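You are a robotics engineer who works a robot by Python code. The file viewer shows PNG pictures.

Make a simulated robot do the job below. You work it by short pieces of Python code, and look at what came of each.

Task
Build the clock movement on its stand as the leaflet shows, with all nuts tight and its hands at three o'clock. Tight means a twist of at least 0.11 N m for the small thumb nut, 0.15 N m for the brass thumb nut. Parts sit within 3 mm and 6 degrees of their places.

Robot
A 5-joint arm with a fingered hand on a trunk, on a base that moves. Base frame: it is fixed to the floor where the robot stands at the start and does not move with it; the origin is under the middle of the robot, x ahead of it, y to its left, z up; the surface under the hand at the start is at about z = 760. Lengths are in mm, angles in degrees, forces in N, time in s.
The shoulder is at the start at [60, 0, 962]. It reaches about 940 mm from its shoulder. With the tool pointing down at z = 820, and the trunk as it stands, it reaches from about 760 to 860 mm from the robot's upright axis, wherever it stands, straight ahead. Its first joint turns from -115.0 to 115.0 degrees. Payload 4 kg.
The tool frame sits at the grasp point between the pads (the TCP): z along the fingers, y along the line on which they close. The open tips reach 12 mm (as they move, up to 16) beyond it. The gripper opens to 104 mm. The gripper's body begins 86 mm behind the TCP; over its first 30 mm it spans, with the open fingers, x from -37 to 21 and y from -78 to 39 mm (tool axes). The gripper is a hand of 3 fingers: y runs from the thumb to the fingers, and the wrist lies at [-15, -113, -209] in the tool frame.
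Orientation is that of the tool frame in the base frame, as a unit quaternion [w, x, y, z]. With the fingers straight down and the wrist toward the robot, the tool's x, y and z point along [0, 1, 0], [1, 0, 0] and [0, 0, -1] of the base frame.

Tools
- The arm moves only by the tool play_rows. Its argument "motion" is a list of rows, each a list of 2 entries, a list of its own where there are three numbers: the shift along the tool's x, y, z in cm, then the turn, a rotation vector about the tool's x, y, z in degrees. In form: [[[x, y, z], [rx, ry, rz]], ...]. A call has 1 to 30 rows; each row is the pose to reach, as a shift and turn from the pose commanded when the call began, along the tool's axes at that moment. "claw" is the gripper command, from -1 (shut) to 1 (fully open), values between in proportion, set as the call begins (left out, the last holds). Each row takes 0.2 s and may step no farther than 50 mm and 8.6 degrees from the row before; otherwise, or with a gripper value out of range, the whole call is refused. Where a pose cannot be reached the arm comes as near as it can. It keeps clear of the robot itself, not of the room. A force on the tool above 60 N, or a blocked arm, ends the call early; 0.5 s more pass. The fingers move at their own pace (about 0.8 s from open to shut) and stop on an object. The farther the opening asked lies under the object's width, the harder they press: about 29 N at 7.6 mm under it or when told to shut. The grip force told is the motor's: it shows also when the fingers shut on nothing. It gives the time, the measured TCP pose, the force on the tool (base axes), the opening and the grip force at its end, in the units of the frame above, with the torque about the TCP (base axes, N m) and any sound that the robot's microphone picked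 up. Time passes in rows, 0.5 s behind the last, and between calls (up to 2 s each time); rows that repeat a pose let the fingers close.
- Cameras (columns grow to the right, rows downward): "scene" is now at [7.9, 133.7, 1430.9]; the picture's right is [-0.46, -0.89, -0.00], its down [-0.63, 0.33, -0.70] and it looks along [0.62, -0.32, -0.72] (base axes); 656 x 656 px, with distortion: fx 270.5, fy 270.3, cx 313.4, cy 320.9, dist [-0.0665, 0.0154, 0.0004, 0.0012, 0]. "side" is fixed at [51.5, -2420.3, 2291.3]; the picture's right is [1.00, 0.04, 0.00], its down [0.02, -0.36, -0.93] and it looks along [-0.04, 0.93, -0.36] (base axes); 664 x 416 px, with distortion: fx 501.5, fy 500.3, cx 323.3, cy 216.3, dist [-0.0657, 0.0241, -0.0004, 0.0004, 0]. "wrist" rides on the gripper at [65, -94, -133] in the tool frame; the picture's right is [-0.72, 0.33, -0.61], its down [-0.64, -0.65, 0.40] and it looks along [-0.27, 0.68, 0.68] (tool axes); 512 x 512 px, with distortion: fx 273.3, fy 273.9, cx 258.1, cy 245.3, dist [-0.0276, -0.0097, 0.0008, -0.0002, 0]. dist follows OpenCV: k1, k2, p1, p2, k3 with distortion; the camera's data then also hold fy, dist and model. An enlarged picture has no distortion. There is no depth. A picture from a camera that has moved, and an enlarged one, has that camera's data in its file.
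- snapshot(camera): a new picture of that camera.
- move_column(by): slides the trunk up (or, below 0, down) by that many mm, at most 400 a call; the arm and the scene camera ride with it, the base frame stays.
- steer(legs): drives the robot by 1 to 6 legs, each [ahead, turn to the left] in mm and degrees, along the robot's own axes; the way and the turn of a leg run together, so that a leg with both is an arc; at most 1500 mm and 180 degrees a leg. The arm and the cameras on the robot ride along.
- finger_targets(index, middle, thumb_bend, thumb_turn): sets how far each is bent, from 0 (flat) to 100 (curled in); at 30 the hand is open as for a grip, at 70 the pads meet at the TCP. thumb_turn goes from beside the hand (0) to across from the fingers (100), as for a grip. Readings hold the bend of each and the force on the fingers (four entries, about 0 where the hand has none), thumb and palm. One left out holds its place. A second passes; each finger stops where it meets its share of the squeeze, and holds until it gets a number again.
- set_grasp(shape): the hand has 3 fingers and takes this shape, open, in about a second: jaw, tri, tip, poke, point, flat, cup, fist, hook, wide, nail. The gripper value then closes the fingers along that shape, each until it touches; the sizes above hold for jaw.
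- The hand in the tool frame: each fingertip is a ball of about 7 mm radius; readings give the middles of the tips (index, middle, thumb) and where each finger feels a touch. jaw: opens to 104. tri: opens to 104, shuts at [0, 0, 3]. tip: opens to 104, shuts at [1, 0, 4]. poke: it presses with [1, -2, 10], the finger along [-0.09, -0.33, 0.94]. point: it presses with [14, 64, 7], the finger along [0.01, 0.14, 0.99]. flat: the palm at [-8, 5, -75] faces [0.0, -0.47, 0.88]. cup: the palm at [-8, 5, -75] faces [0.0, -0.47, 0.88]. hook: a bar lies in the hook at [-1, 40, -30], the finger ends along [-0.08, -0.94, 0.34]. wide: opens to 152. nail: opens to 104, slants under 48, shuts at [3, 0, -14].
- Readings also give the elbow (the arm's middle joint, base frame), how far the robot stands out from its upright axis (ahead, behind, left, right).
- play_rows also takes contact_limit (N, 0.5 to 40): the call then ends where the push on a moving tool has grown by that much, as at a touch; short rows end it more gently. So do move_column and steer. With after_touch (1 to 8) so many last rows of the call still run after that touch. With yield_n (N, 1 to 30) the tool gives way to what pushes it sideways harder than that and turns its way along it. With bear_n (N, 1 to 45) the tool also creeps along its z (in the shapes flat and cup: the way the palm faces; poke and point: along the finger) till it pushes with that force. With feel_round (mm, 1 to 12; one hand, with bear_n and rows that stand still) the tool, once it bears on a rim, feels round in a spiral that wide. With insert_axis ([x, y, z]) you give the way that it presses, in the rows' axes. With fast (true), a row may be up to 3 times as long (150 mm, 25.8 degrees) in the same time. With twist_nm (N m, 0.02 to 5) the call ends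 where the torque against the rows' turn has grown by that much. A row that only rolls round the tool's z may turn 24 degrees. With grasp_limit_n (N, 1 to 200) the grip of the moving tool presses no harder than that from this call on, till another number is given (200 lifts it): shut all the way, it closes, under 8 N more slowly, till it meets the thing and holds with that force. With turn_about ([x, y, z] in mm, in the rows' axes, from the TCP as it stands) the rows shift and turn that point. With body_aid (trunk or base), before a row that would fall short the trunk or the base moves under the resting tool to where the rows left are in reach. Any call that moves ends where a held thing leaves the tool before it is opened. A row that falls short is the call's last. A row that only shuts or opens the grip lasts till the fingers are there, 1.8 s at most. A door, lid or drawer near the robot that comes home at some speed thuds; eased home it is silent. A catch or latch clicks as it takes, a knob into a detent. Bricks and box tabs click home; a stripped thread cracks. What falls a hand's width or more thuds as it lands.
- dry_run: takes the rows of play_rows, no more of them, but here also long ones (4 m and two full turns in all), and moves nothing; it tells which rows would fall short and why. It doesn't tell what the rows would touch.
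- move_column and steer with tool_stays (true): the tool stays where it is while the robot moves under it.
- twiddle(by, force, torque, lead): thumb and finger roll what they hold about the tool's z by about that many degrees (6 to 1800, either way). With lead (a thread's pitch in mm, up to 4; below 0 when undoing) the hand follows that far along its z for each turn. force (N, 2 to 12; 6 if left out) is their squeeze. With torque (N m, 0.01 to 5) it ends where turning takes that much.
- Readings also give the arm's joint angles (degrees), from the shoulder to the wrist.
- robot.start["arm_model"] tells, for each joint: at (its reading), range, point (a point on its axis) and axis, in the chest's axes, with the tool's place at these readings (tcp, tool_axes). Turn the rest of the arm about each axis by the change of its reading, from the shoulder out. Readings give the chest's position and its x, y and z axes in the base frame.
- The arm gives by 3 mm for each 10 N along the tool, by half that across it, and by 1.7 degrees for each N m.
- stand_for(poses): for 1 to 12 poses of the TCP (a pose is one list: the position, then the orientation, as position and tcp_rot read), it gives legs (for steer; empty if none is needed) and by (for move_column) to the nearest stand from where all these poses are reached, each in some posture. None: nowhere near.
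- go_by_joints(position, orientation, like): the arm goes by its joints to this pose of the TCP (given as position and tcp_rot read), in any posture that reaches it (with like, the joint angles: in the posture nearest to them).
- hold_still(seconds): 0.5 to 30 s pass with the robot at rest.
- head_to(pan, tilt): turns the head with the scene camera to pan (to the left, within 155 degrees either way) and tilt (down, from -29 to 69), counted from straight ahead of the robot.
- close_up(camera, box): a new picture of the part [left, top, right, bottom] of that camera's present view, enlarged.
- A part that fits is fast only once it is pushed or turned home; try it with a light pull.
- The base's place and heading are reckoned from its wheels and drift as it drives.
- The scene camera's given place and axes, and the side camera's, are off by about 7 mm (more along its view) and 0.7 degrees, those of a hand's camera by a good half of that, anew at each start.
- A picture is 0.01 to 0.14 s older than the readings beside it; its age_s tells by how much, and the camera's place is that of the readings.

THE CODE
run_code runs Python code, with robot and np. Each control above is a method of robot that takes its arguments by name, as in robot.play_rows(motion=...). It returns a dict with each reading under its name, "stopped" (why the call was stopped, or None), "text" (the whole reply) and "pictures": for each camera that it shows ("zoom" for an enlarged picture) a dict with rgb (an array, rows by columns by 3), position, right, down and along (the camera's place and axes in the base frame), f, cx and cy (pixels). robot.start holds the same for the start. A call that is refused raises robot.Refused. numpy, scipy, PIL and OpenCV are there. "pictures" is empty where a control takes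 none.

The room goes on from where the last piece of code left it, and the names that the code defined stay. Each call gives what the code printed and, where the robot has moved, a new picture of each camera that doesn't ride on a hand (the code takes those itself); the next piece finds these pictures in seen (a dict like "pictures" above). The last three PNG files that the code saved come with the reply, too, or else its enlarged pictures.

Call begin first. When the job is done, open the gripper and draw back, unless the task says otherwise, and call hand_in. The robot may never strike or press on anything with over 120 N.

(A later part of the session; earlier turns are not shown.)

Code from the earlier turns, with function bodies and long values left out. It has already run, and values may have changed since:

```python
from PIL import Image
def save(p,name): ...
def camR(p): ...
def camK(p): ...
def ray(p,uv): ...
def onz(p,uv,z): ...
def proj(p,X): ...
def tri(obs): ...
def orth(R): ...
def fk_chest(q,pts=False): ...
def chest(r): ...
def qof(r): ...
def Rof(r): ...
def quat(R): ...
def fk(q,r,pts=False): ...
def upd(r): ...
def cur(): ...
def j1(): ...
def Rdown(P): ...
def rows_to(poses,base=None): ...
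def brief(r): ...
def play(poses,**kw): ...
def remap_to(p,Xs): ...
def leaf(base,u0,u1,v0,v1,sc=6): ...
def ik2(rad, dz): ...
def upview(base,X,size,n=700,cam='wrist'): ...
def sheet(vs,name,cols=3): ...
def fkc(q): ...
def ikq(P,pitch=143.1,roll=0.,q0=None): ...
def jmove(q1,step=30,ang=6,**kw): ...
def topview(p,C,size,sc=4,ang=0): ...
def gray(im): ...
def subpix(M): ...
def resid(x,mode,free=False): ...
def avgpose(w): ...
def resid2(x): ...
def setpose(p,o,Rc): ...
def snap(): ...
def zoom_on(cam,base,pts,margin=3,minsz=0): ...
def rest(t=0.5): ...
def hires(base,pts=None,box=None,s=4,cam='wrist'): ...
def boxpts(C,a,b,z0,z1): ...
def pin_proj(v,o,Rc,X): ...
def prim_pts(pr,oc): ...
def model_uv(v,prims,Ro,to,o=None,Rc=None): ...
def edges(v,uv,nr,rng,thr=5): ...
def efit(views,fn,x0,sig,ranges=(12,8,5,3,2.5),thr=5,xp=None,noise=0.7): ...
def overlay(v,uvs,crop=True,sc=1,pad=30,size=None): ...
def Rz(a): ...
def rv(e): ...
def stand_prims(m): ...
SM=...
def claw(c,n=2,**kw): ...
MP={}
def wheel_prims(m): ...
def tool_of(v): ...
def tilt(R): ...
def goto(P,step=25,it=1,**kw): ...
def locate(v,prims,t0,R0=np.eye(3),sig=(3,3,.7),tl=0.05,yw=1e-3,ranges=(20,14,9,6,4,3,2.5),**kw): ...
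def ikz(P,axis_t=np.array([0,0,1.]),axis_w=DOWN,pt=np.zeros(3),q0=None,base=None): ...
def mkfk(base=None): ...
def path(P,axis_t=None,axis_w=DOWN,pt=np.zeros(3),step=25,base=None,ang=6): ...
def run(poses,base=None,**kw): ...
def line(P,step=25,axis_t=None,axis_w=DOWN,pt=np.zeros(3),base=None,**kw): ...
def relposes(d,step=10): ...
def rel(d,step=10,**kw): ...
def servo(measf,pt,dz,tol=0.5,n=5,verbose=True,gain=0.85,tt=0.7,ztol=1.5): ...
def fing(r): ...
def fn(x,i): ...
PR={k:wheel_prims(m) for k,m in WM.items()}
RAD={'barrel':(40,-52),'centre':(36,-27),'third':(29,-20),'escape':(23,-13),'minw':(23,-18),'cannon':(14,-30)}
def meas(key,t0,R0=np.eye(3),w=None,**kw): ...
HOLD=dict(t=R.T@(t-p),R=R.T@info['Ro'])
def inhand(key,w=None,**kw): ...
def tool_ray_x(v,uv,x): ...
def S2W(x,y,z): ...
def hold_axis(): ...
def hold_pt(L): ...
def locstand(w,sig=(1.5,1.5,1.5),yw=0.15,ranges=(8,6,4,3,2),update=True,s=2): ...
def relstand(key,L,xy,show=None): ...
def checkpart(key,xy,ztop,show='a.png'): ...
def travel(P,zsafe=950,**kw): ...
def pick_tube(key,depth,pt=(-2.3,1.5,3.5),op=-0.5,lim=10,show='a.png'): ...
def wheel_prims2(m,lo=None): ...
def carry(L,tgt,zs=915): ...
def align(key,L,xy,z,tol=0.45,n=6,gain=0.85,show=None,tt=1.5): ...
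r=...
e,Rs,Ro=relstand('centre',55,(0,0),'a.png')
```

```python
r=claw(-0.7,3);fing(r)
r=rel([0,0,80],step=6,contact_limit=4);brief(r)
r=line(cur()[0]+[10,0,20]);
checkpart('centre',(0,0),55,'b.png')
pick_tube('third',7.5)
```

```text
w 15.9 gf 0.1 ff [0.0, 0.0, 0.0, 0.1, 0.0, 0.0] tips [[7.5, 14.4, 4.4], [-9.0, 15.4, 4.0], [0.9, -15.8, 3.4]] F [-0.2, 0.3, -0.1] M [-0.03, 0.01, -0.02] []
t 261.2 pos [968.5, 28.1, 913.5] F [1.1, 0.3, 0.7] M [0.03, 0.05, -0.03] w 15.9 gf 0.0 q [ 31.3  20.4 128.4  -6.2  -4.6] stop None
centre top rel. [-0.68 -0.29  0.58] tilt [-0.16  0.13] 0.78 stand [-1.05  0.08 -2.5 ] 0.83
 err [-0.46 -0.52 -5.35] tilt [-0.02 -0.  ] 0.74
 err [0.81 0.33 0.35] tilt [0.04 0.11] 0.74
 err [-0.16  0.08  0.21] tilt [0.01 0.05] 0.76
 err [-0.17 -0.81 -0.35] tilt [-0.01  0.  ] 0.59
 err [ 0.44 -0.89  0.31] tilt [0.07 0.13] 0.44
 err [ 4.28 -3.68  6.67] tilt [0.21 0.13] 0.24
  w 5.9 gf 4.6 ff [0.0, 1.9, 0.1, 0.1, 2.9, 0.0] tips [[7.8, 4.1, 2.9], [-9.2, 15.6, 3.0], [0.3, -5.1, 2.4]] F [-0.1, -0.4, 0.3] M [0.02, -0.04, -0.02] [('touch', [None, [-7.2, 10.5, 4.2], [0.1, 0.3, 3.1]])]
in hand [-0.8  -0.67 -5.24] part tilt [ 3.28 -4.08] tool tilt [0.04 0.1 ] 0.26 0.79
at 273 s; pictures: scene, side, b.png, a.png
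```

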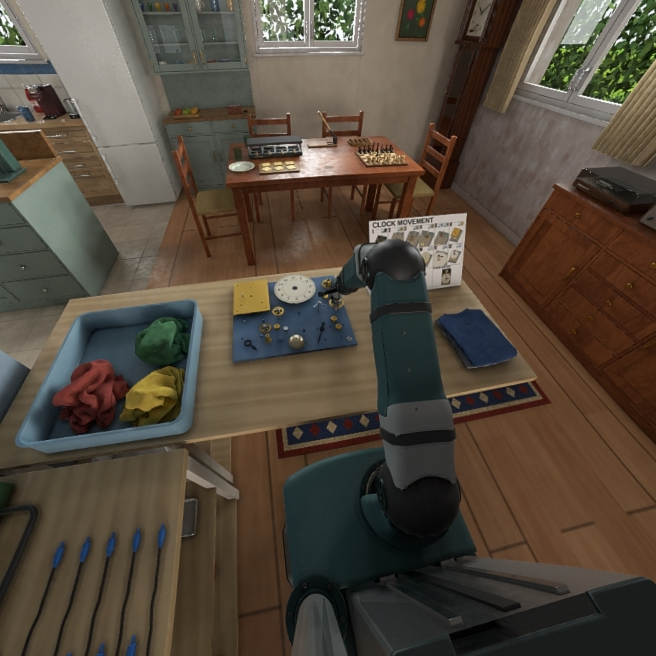

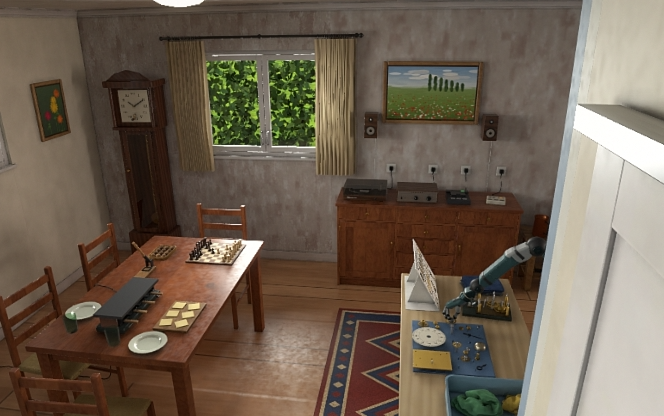

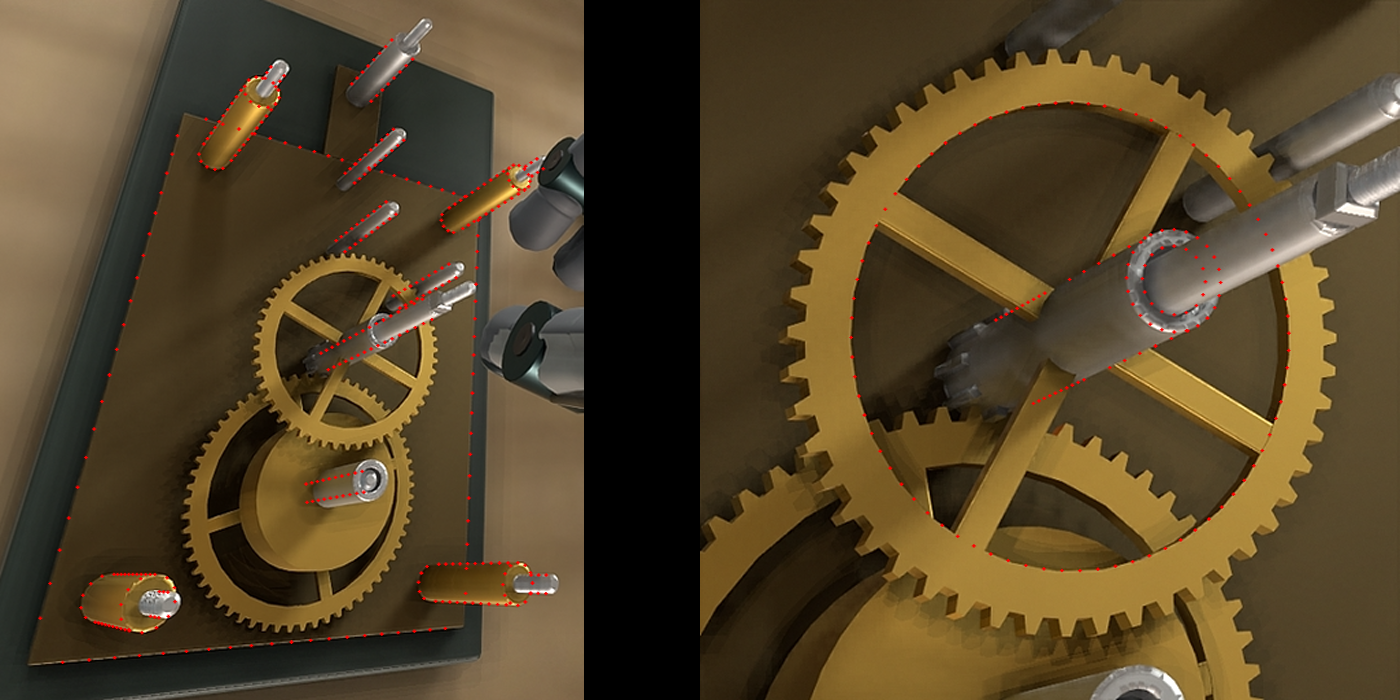

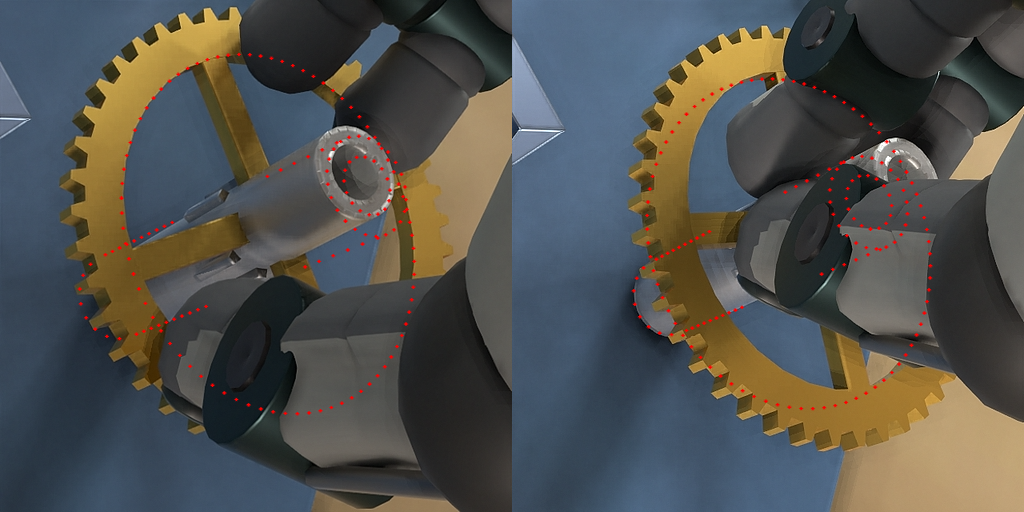

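```python
rng_=np.random.default_rng(0)
def score(v,prims,t,Ro,rg=4):
    uv,nr=model_uv(v,prims,Ro,t);e,ok=edges(v,uv,nr,rg,8);d=np.abs(((uv-e)*nr).sum(1));return float((ok*np.exp(-0.5*(d/0.8)**2)).mean())
def locate_ms(v,prims,t0,R0=np.eye(3),spread=(2,2,1.5),stl=4,n=25,tl=5,yw=1e-3,syw=0,good=2,**kw):
    best=None
    for k in range(n):
        t1=t0+(rng_.normal(size=3)*spread if k else 0);R1=rv(rng_.normal(size=3)*[stl,stl,syw] if k else [0,0,0])@R0
        try: t,Ro,info=locate(v,prims,t1,R1,tl=tl,yw=yw,**kw)
        except Exception as ex: continue
        s=score(v,prims,t,Ro)
        if best is None or s>best[0]: best=(s,t,Ro,info)
        if best[0]>good: break
    best[3]['score']=round(best[0],2);return best[1:]
def meas(key,t0,R0=np.eye(3),w=None,ms=8,spread=(1.2,1.2,1.2),**kw):
    a,z0=RAD[key];w=snap() if w is None else w
    P=[t0+R0@[a*np.cos(b),a*np.sin(b),z0] for b in np.arange(0,6.28,.4)]+[t0+[i,j,2] for i in(-8,8) for j in(-8,8)]
    v=zoom_on('wrist',w,P,margin=6,minsz=86);v['tcp']=w['tcp'];tl=kw.pop('tl',0.05)
    t,Ro,info=locate_ms(v,PR[key],t0,R0,spread=spread,stl=min(tl,4)*0.7,n=ms,tl=tl,**kw);p,R=tool_of(v);info['Ro']=Ro;return t,p,R,info,v
r=rest();fing(r);p,R=cur()
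t,p,R,info,v=meas('third',p+R@[-3.6,5.4,-4],ms=60,spread=(2,2,2),sig=(3,3,3),tl=6)
print(t,MP['third'],R.T@(t-p),tilt(info['Ro']),info['inl'],info['score'],'bottom',t-55*info['Ro'][:,2])
HOLD.update(t=R.T@(t-p),R=R.T@info['Ro'])
Image.fromarray(overlay(v,info['uv'],crop=False,size=800)).save('a.png')
```

```text
w 6.0 gf 4.7 ff [0.0, 1.9, 0.0, 0.1, 2.9, 0.1] tips [[7.8, 4.1, 2.9], [-9.2, 15.6, 3.0], [0.3, -5.1, 2.4]] F [0.4, -0.7, 0.6] M [0.01, 0.0, 0.0] [('touch', [None, [-7.1, 11.2, 3.8], [-0.4, 0.4, 2.4]])]
[ 719.83 -159.03  823.57] [ 723.63 -160.3   821.88] [-4.55  5.34 -5.88] [-3.41  0.62] 0.52 0.44 bottom [ 723.1  -159.63  768.67]
at 274 s; pictures: scene, side, a.png
```

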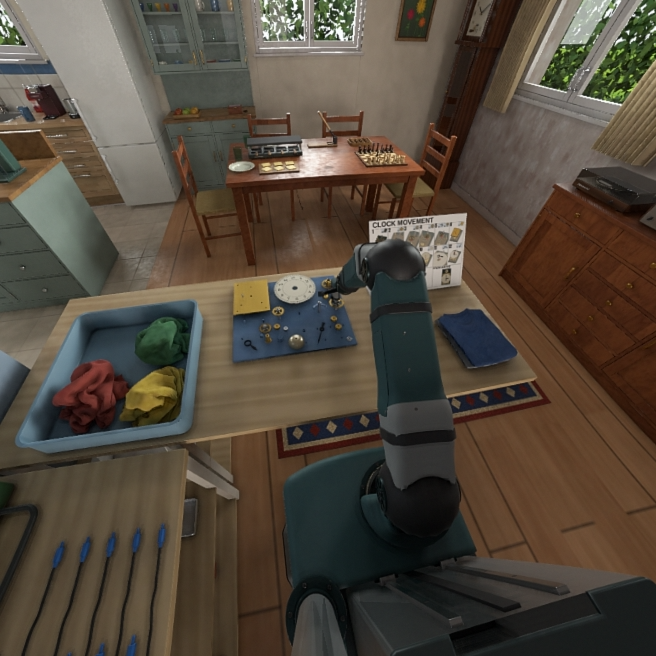

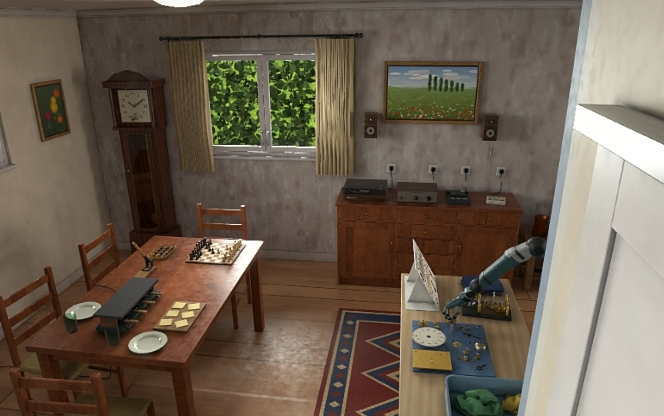

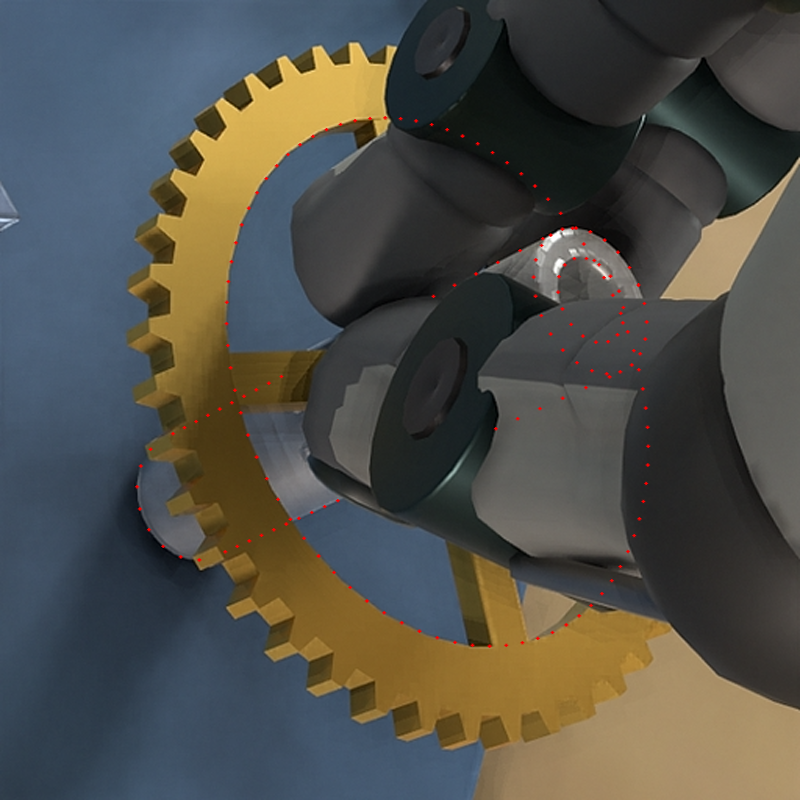

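```python
r=rel([3.0,-0.5,1.0],step=1);fing(r)
r=claw(-0.6,3);fing(r)
r=rel([0,0,25],step=4);
r=upd(robot.set_grasp(shape='tip'));r=claw(-0.5,3)
t,p,R,info,v=meas('third',MP['third'],sig=(3,3,3),tl=2);print(t,tilt(info['Ro']),info['inl'])
Image.fromarray(overlay(v,info['uv'],crop=False)).save('a.png')
```

```text
w 6.1 gf 4.6 ff [0.1, 2.1, 0.1, 0.0, 2.9, 0.0] tips [[7.8, 4.1, 2.9], [-9.2, 15.6, 3.0], [0.3, -5.1, 2.4]] F [-1.0, -0.3, 0.2] M [-0.02, 0.02, -0.05] [('touch', [None, [-9.0, 10.7, 5.3], [0.6, 0.3, 2.0]])]
  w 20.1 gf 0.1 ff [0.0, 0.0, 0.0, 0.0, 0.0, 0.0] tips [[9.6, 17.4, 3.2], [-9.1, 16.5, 4.2], [-0.3, -17.5, 3.3]] F [0.5, 0.6, 0.8] M [-0.01, 0.0, 0.02] []
[ 723.73 -160.3   821.59] [ 0.1  -0.11] 0.73
at 281 s; pictures: scene, side, a.png
```

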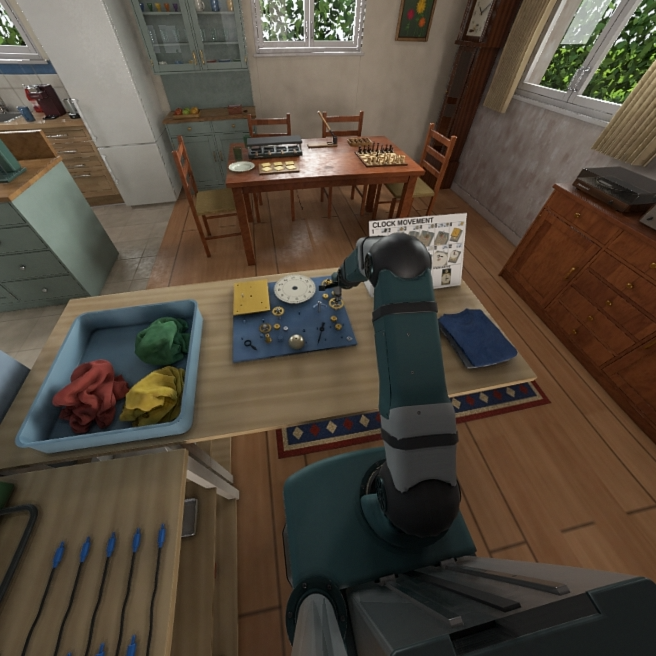

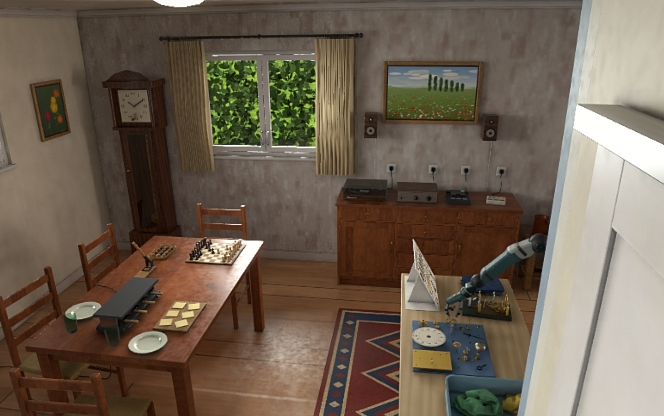

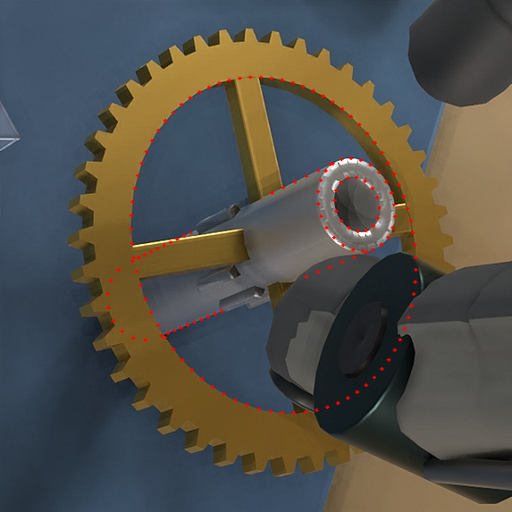

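```python
def pick_tube(key,depth,pt=(0.3,0,3.5),op=-0.55,lim=8,show='a.png',go=True,close=True):
    pt=np.array(pt);t0=MP[key]
    if go: r=claw(op,2);travel(t0+[0,0,22])
    t,p,R,info,v=servo(lambda:meas(key,t0,sig=(3,3,3)),pt,12,tol=0.7)
    dz=(t[2]-depth+1)-(p+R@pt)[2];r=rel([0,0,dz],step=5,contact_limit=3)
    t,p,R,info,v=servo(lambda:meas(key,t0,sig=(2,2,2),tl=0.5),pt,-depth,tol=0.55,n=4,tt=2,ztol=0.9);i1=overlay(v,info['uv'],crop=False)
    HOLD.update(t=R.T@(t-p),R=R.T@info['Ro'])
    if close and info['inl']>0.4:
        r=claw(-1,5,grasp_limit_n=lim);fing(r);t,p,R,info,v=inhand(key)
    sheet([i1,overlay(v,info['uv'],crop=False)],show,2)
pick_tube('third',5,go=False)
```

```text
err [-3.49  2.98 -6.54] tilt [0.08 0.06] 0.72
 err [-0.41  0.88 -0.69] tilt [0.12 0.01] 0.72
 err [-0.2   0.89  0.34] tilt [0.09 0.18] 0.73
 err [-0.11 -0.21  0.07] tilt [0.05 0.21] 0.72
 err [-0.2 -0.2 -2.4] tilt [0.22 0.25] 0.67
 err [-1.06  0.05 -0.11] tilt [0.18 0.24] 0.62
 err [ 0.42 -0.    0.75] tilt [0.04 0.24] 0.62
  w 7.4 gf 4.0 ff [3.5, 0.0, 0.0, 0.0, 2.5, 0.1] tips [[1.2, 6.9, 3.6], [-8.9, -3.5, -57.1], [-0.3, -13.2, 2.4]] F [-0.3, -0.7, -1.2] M [-0.03, 0.03, -0.01] [('touch', [[-1.2, 1.8, 4.0], None, [-2.1, -6.9, 1.6]])]
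in hand [ 2.55 -1.74 -8.55] part tilt [ 1.72 -0.58] tool tilt [0.15 0.24] 0.2 0.44
at 288 s; pictures: scene, side, a.png
```

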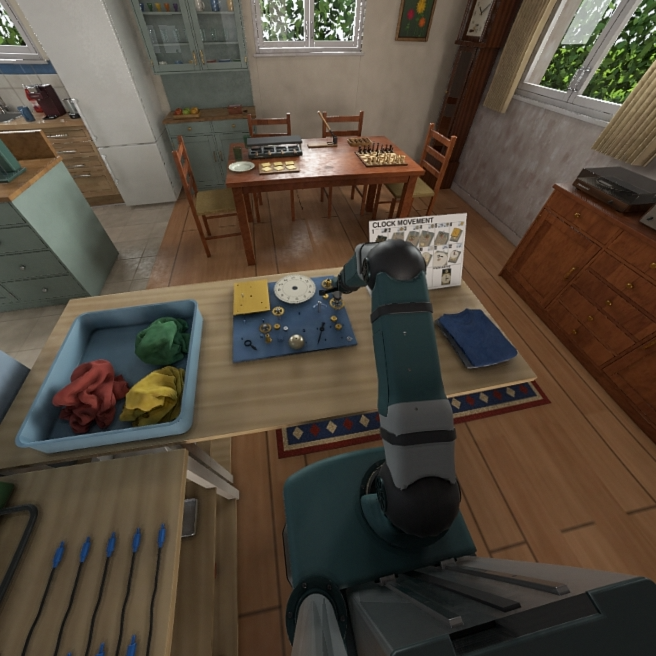

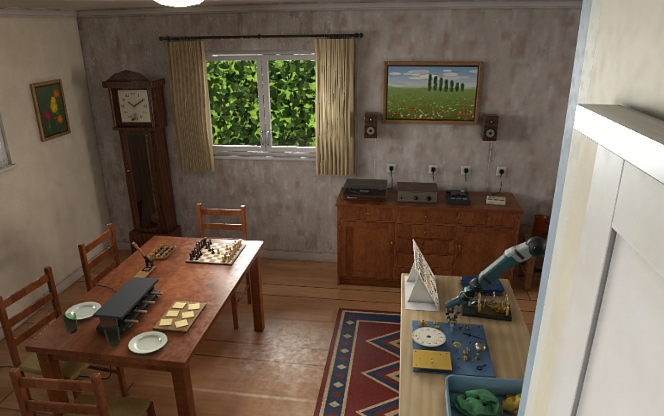

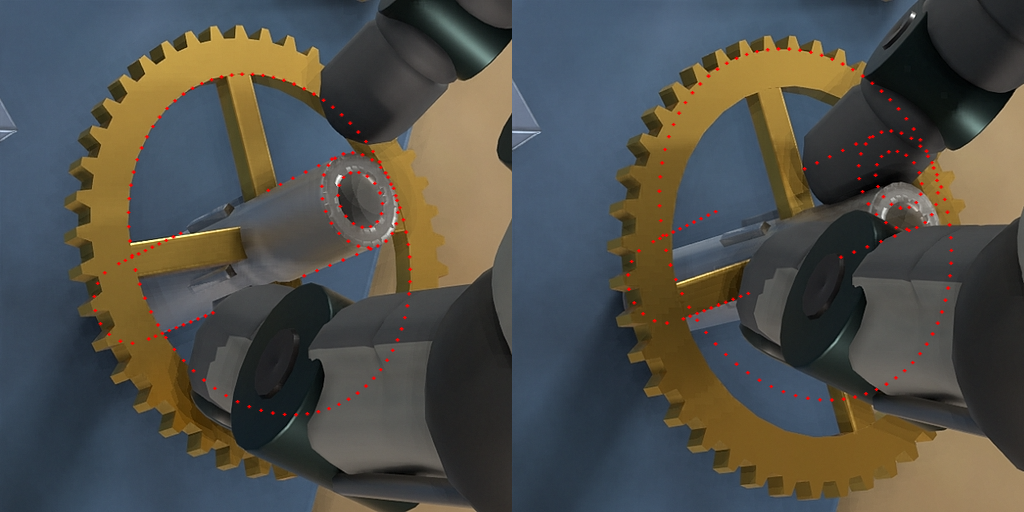

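```python
def touchc(r,rad):
    out=[]
    for tp,tc in zip(r['fingertips'],r.get('touch',[None]*3)):
        if tc is not None:
            n=np.array(tc[:2])-tp[:2];n/=np.linalg.norm(n);out.append(np.array(tc[:2])+n*(rad-0.8))
    return np.array(out)
TT=[]
for i in range(5): r=rest();TT.append((r['fingertips'],r['touch']))
fing(r);print(np.mean([[t[1][0],t[1][2]] for t in TT],0))
p,R=cur()
t,p,R,info,v=meas('third',p+R@[-2,-2.5,-2],ms=40,spread=(2,2,2),sig=(3,3,3),tl=6)
print(t,MP['third'],R.T@(t-p),tilt(info['Ro']),info['inl'],info['score'],'bottom',t-55*info['Ro'][:,2],touchc(r,5.8))
HOLD.update(t=R.T@(t-p),R=R.T@info['Ro'])
Image.fromarray(overlay(v,info['uv'],crop=False,size=600)).save('a.png')
```

```text
w 7.5 gf 4.1 ff [3.3, 0.1, 0.0, 0.0, 2.6, 0.0] tips [[1.2, 6.9, 3.6], [-9.2, -3.2, -55.0], [-0.3, -13.2, 2.4]] F [-1.2, -0.5, -0.3] M [-0.05, 0.03, 0.01] [('touch', [[-1.1, 3.6, 4.0], None, [-1.8, -7.7, 2.1]])]
[[-1.2   3.36  3.74]
 [-1.8  -6.86  2.04]]
[ 726.03 -157.17  821.76] [ 723.63 -160.3   821.88] [-3.9  -2.55 -3.12] [3.   4.33] 0.53 0.46 bottom [ 723.15 -161.33  767.  ] [[-3.96 -0.5 ]
 [-3.12 -2.88]]
at 291 s; pictures: scene, side, a.png
```

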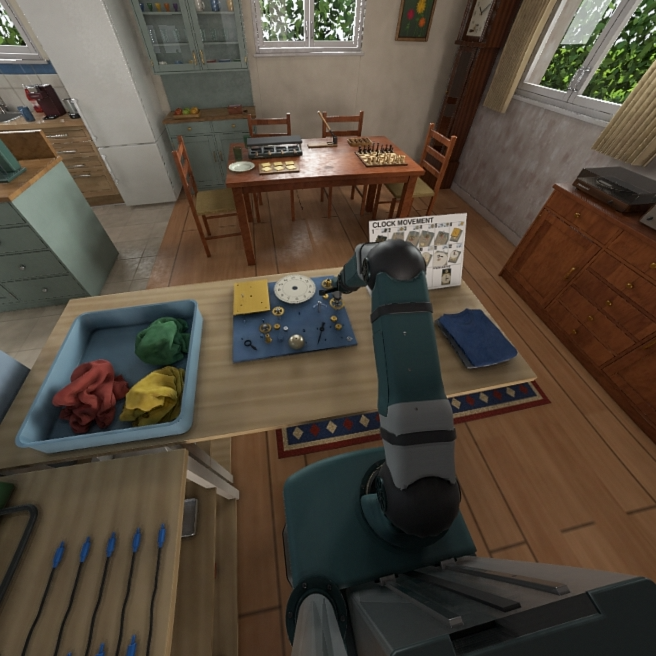

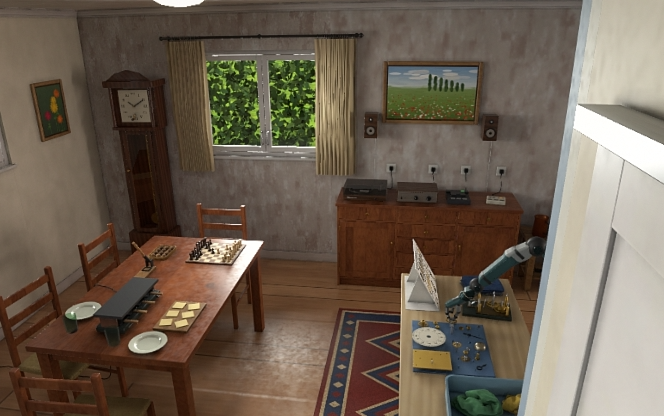

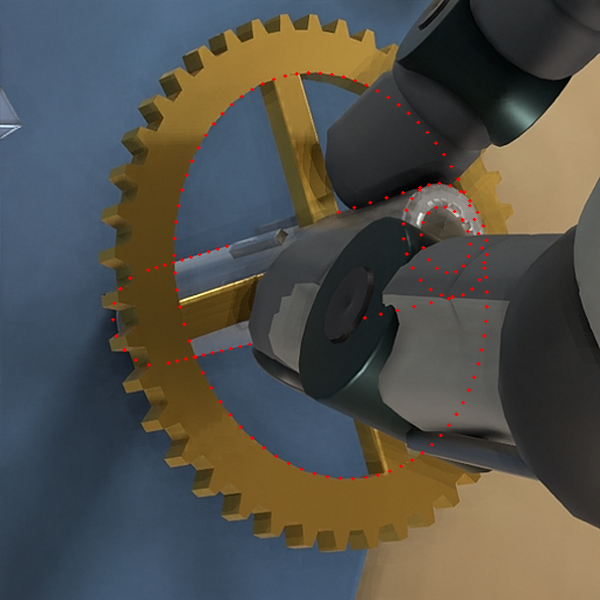

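```python
r=claw(-0.55,3);fing(r)
r=rel([0,0,30],step=5)
r=upd(robot.set_grasp(shape='tri'));r=claw(-0.55,3);fing(r);print(r['bend'])
for a in[dict(index=60,middle=60,thumb_bend=60),dict(index=68,middle=68,thumb_bend=60),dict(thumb_bend=66),dict(thumb_bend=70),dict(thumb_bend=74),dict(index=64,middle=64,thumb_bend=60)]:
    r=upd(robot.finger_targets(**a));print(a,r['bend'],r['shape']);fing(r)
t,p,R,info,v=meas('third',MP['third'],sig=(3,3,3),tl=2);print(t,tilt(info['Ro']),info['inl'])
save(robot.close_up(camera='wrist',box=[150,200,330,380])['pictures']['zoom'],'a.png')
```

```text
w 25.8 gf 0.0 ff [0.0, 0.0, 0.0, 0.0, 0.1, 0.1] tips [[-0.1, 19.3, 3.5], [-8.9, -2.3, -49.1], [-0.5, -19.1, 3.3]] F [-0.1, 1.1, 1.1] M [-0.04, 0.01, -0.02] []
  w 23.9 gf 0.0 ff [0.1, 0.0, 0.0, 0.0, 0.1, 0.1] tips [[7.5, 18.9, 4.3], [-9.0, 18.7, 3.7], [-0.2, -19.3, 2.5]] F [0.3, 0.5, -0.4] M [-0.02, -0.04, 0.02] []
[61.0, 61.0, 61.0, 100.0]
{'index': 60, 'middle': 60, 'thumb_bend': 60} [60.0, 60.0, 60.0, 100.0] fingers
  w 26.7 gf 0.0 ff [0.1, 0.0, 0.0, 0.0, 0.0, 0.0] tips [[6.1, 19.4, 4.3], [-11.6, 20.3, 4.1], [-0.2, -20.9, 3.3]] F [0.0, -0.5, 0.5] M [-0.04, 0.0, -0.03] []
{'index': 68, 'middle': 68, 'thumb_bend': 60} [67.0, 67.0, 61.0, 100.0] fingers
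  w 17.8 gf 0.1 ff [0.0, 0.1, 0.0, 0.1, 0.0, 0.1] tips [[7.3, 11.2, 4.8], [-11.0, 10.9, 4.1], [-0.2, -20.9, 3.3]] F [-0.2, -0.4, 0.6] M [0.05, -0.01, 0.01] []
{'thumb_bend': 66} [68.0, 68.0, 66.0, 100.0] fingers
  w 9.5 gf 0.1 ff [0.0, 0.0, 0.1, 0.0, 0.0, 0.1] tips [[7.2, 10.0, 3.7], [-10.5, 10.2, 3.8], [0.8, -13.6, 2.5]] F [0.3, 0.7, 0.1] M [0.0, 0.01, -0.01] []
{'thumb_bend': 70} [68.0, 68.0, 70.0, 100.0] fingers
  w 4.6 gf 0.0 ff [0.1, 0.0, 0.0, 0.0, 0.0, 0.0] tips [[7.2, 10.0, 3.7], [-10.5, 10.2, 3.8], [1.6, -7.5, 2.2]] F [-0.4, -0.4, 0.1] M [-0.02, -0.01, 0.04] []
{'thumb_bend': 74} [67.0, 68.0, 73.0, 100.0] fingers
  w 0.0 gf 0.1 ff [0.1, 0.0, 0.1, 0.1, 0.1, 0.0] tips [[6.2, 10.5, 3.6], [-10.5, 10.2, 3.8], [2.2, -1.8, 0.9]] F [0.8, -0.4, -0.2] M [0.0, -0.03, 0.03] []
{'index': 64, 'middle': 64, 'thumb_bend': 60} [63.0, 64.0, 62.0, 100.0] fingers
  w 20.2 gf 0.1 ff [0.0, 0.1, 0.1, 0.1, 0.0, 0.1] tips [[5.3, 15.3, 3.7], [-11.4, 13.8, 3.6], [0.6, -18.8, 3.2]] F [0.6, -0.1, 0.6] M [0.0, 0.01, 0.03] []
[ 722.17 -160.39  822.41] [ 0.16 -0.07] 0.74
at 303 s; pictures: scene, side, a.png
```

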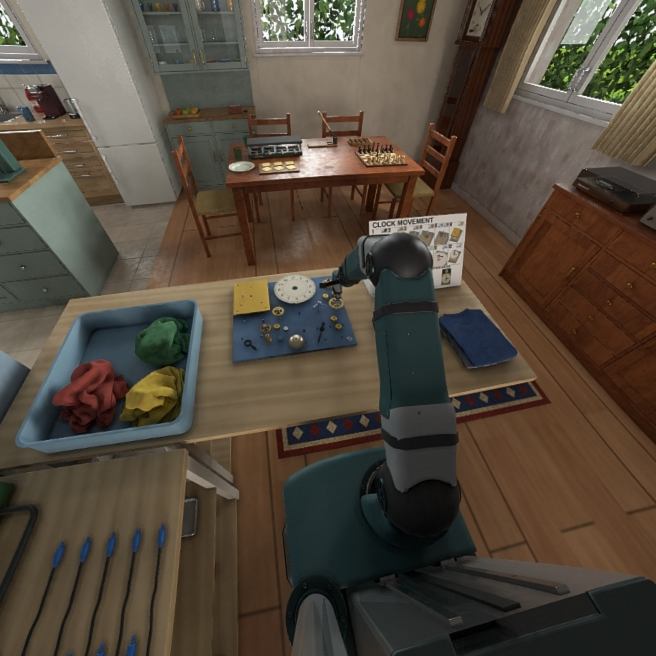

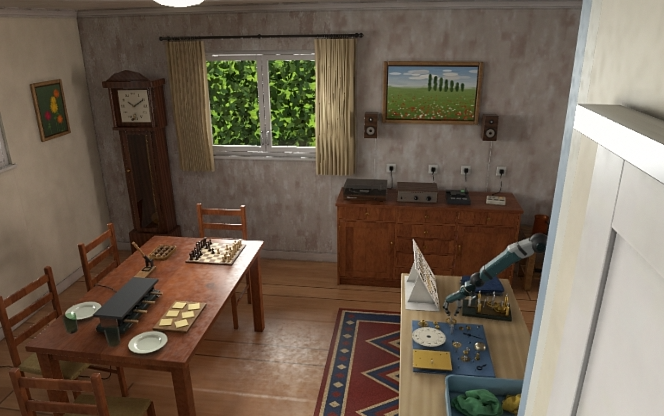

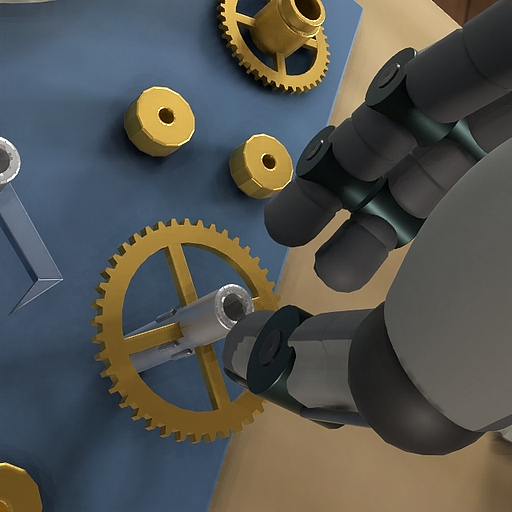

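```python
def ft(**a): r=upd(robot.finger_targets(**a));print(a,r['bend']);fing(r);return r
r=ft(index=64,middle=64,thumb_bend=63)
pick_tube('third',5,pt=(-2.3,2.8,3.5),go=False,close=False)
r=ft(index=68,middle=68,thumb_bend=68)
t,p,R,info,v=inhand('third')
r=ft(thumb_bend=72)
t,p,R,info,v=inhand('third');Image.fromarray(overlay(v,info['uv'],crop=False)).save('b.png')
```

```text
{'index': 64, 'middle': 64, 'thumb_bend': 63} [63.0, 64.0, 63.0, 100.0]
  w 17.7 gf 0.0 ff [0.0, 0.0, 0.0, 0.0, 0.1, 0.1] tips [[5.3, 15.3, 3.7], [-11.4, 13.8, 3.6], [0.2, -17.2, 2.9]] F [0.6, 0.1, 0.7] M [0.0, 0.01, -0.01] []
 err [  2.12  -3.22 -12.79] tilt [0.12 0.25] 0.73
 err [-0.61 -0.59  0.65] tilt [0.08 0.37] 0.69
 err [-0.13  0.04  0.42] tilt [0.13 0.35] 0.7
 err [ 0.77  0.48 -2.83] tilt [0.07 0.35] 0.62
 err [-0.16  0.27  0.06] tilt [0.11 0.38] 0.54
{'index': 68, 'middle': 68, 'thumb_bend': 68} [67.0, 68.0, 68.0, 100.0]
  w 7.7 gf 0.2 ff [0.2, 0.5, 0.1, 0.0, 0.5, 0.0] tips [[6.0, 10.4, 3.6], [-11.1, 10.0, 3.6], [0.0, -11.3, 3.5]] F [-0.5, 0.2, -0.2] M [0.0, 0.01, -0.01] [('touch', [None, [-6.6, 5.7, 3.1], [-1.9, -4.5, 2.9]])]
in hand [-1.53  0.79 -2.26] part tilt [ 2.36 -0.55] tool tilt [0.11 0.38] 0.51 0.19
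{'thumb_bend': 72} [65.0, 67.0, 71.0, 100.0]
  w 3.2 gf 6.4 ff [3.4, 3.5, 0.0, 0.1, 5.4, 0.0] tips [[5.8, 12.0, 4.9], [-12.2, 10.2, 3.6], [0.2, -5.1, 2.2]] F [0.2, 0.5, -0.3] M [-0.02, -0.02, 0.0] [('touch', [[1.8, 9.7, 4.9], [-6.3, 8.3, 3.9], [-1.0, 0.2, 4.0]])]
in hand [-1.57  5.06 -2.51] part tilt [-2.37 -0.61] tool tilt [0.15 0.34] 0.53 0.29
at 309 s; pictures: scene, side, a.png, b.png
```

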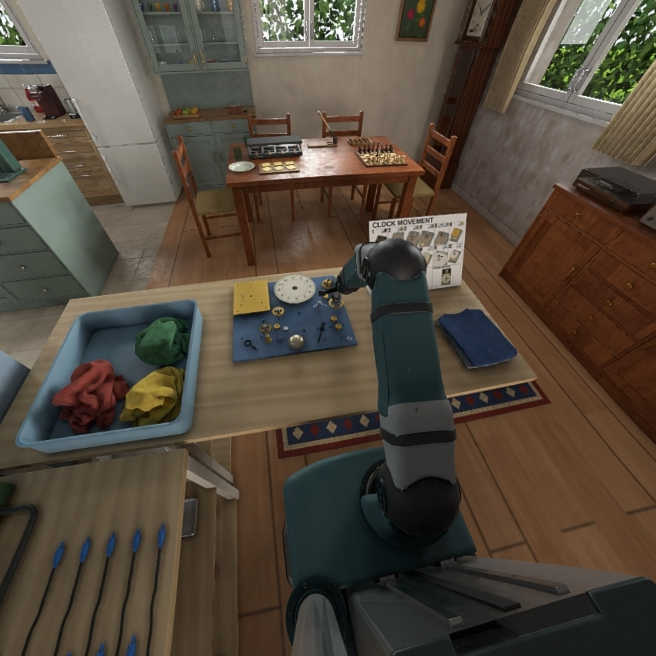

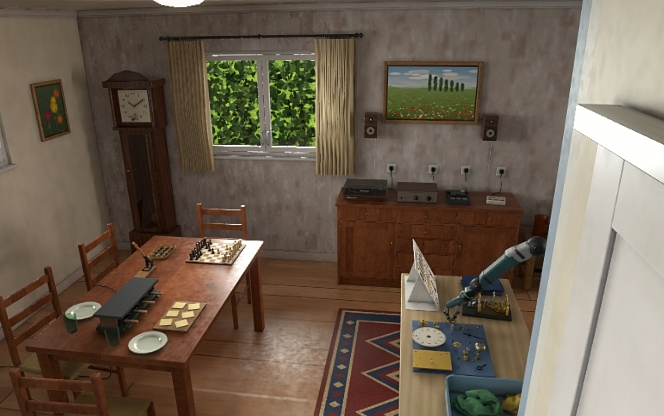

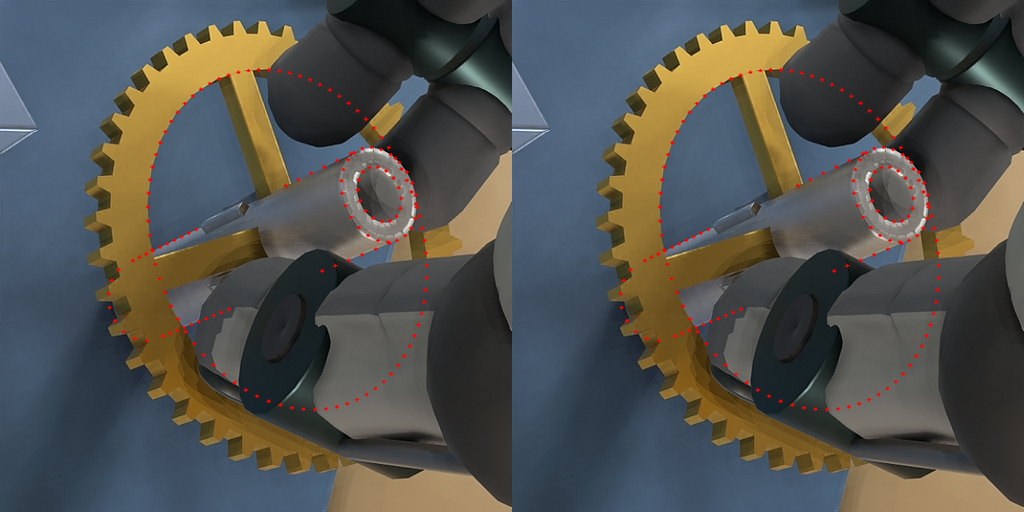

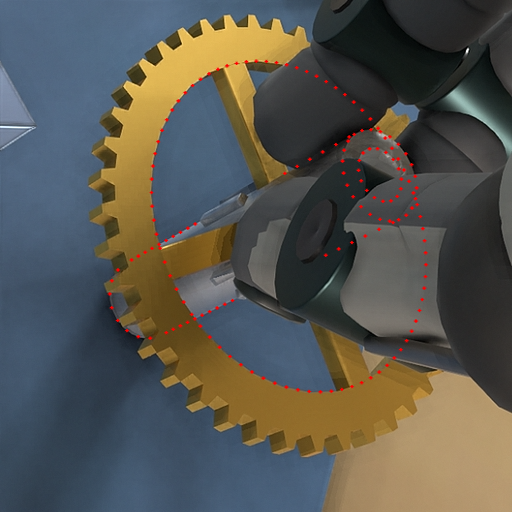

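```python
r=rel([0,0,25],step=4);fing(r)
t,p,R,info,v=inhand('third')
r=carry(55,S2W(SM['tx']+3,SM['ty']+3,0));fing(r)
e,Rs,Ro=relstand('third',55,(SM['tx'],SM['ty']),'a.png')
p,R=cur();print('centre pin top in tool',R.T@(S2W(0,0,109)-p))
```

```text
w 3.0 gf 6.6 ff [3.4, 4.0, 0.0, 0.0, 5.4, 0.0] tips [[5.8, 12.0, 4.9], [-12.2, 10.2, 3.6], [1.0, -5.3, 1.0]] F [-0.3, -0.4, -0.4] M [0.01, 0.0, -0.01] [('touch', [[1.5, 9.6, 4.5], [-7.1, 8.3, 3.5], [-0.9, 0.0, 2.8]])]
in hand [-1.68  5.85 -2.05] part tilt [-5.08 -1.54] tool tilt [0.05 0.3 ] 0.47 0.31
  w 2.7 gf 7.2 ff [3.4, 4.6, 0.2, 0.0, 5.4, 0.0] tips [[5.8, 12.0, 4.9], [-12.0, 10.8, 3.6], [1.0, -5.3, 1.0]] F [0.0, 0.0, -0.9] M [-0.01, -0.03, 0.04] [('touch', [[0.4, 10.2, 5.4], [-7.7, 8.1, 3.3], [-0.3, 0.3, 2.4]])]
in hand [-1.68  6.02 -2.21] part tilt [-0.71  0.41] tool tilt [ 5.38 -0.88] 0.44 0.32
  bottom rel. target [  2.92  -0.44 128.32] stand off [ 0.15  0.68 -0.53] 0.82 0.19
centre pin top in tool [  8.04 -41.77  68.79]
at 317 s; pictures: scene, side, a.png
```

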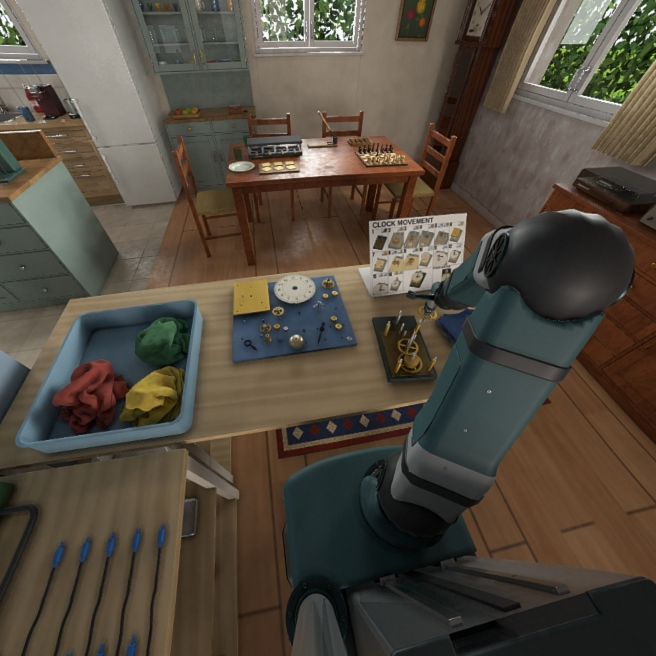

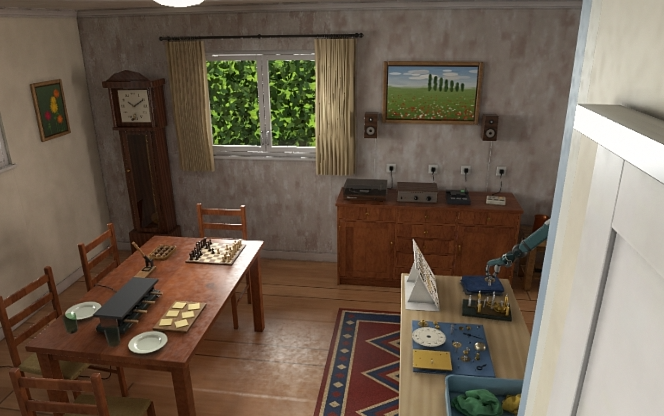

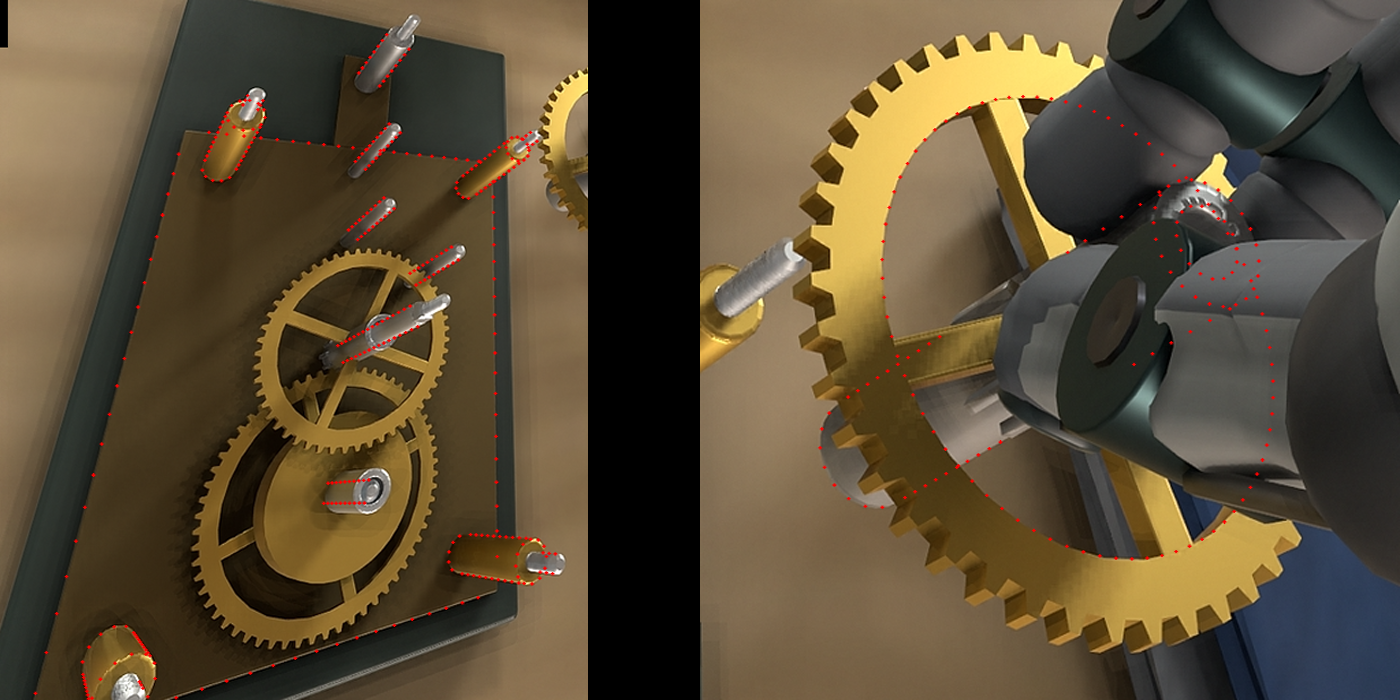

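```python
xy=(SM['tx']-0.4,SM['ty']-0.3)
r=rel(Rs@(np.array([1,1,66])-e),step=8,contact_limit=3);brief(r)
e,Rs,Ro=align('third',55,xy,58)
r=rel([0,0,-14],step=2,contact_limit=2.5);brief(r);fing(r)
e,Rs,Ro=relstand('third',55,xy,'a.png')
p,R=cur();print('centre pin top in tool',R.T@(S2W(0,0,109)-p))
```

```text
t 320.2 pos [941.0, 59.3, 903.9] F [0.2, -0.4, 0.2] M [-0.01, 0.0, -0.03] w 2.7 gf 6.7 q [ 33.4  25.5 124.6 -12.    4. ] stop None
in hand [-1.72  6.09 -2.11] part tilt [-0.55  0.68] tool tilt [ 5.51 -0.63] 0.44 0.32
  bottom rel. target [ 1.32  2.92 66.82] stand off [-1.32  0.12 -1.15] 0.68 0.24
in hand [-1.69  6.04 -2.22] part tilt [-0.66  0.68] tool tilt [ 5.46 -0.62] 0.45 0.28
  bottom rel. target [-0.38 -0.43 58.54] stand off [-0.13  0.32 -1.62] 0.67 0.24
in hand [-1.69  6.04 -2.22] part tilt [-0.65  0.66] tool tilt [ 5.47 -0.62] 0.46 0.3
  bottom rel. target [-0.56 -0.71 58.2 ] stand off [-0.41  0.59 -1.06] 0.68 0.26
in hand [-1.74  6.11 -2.1 ] part tilt [-0.64  0.73] tool tilt [ 5.49 -0.62] 0.45 0.34
  bottom rel. target [ 0.63  1.03 57.89] stand off [-0.85 -0.25 -0.85] 0.66 0.25
in hand [-1.71  6.06 -2.18] part tilt [-0.59  0.64] tool tilt [ 5.53 -0.66] 0.45 0.31
  bottom rel. target [-0.18 -0.63 58.53] stand off [ 0.01  0.73 -1.1 ] 0.68 0.25
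in hand [-1.74  6.11 -2.1 ] part tilt [-0.61  0.67] tool tilt [ 5.52 -0.66] 0.44 0.32
  bottom rel. target [-0.07 -1.11 58.38] stand off [-0.62  0.71 -1.14] 0.68 0.23
t 324.9 pos [945.4, 58.9, 880.4] F [-0.4, 0.3, -0.8] M [-0.01, -0.03, 0.0] w 2.7 gf 7.2 q [ 33.5  28.6 125.3 -15.7   4. ] stop None
  w 2.7 gf 7.2 ff [3.4, 4.7, 0.0, 0.0, 5.4, 0.0] tips [[5.8, 12.0, 4.9], [-12.0, 10.8, 3.6], [1.0, -5.3, 1.0]] F [-0.4, 0.3, -0.8] M [-0.01, -0.03, 0.0] [('touch', [[0.7, 9.9, 5.3], [-8.1, 7.5, 4.0], [-0.3, 0.8, 3.0]])]
in hand [-1.78  6.03 -2.14] part tilt [0.13 0.54] tool tilt [ 5.39 -0.67] 0.46 0.33
  bottom rel. target [ 0.51 -0.07 44.19] stand off [-0.5   0.5  -1.62] 0.62 0.19
centre pin top in tool [ 10.59 -32.64 -16.39]
at 325 s; pictures: scene, side, a.png
```

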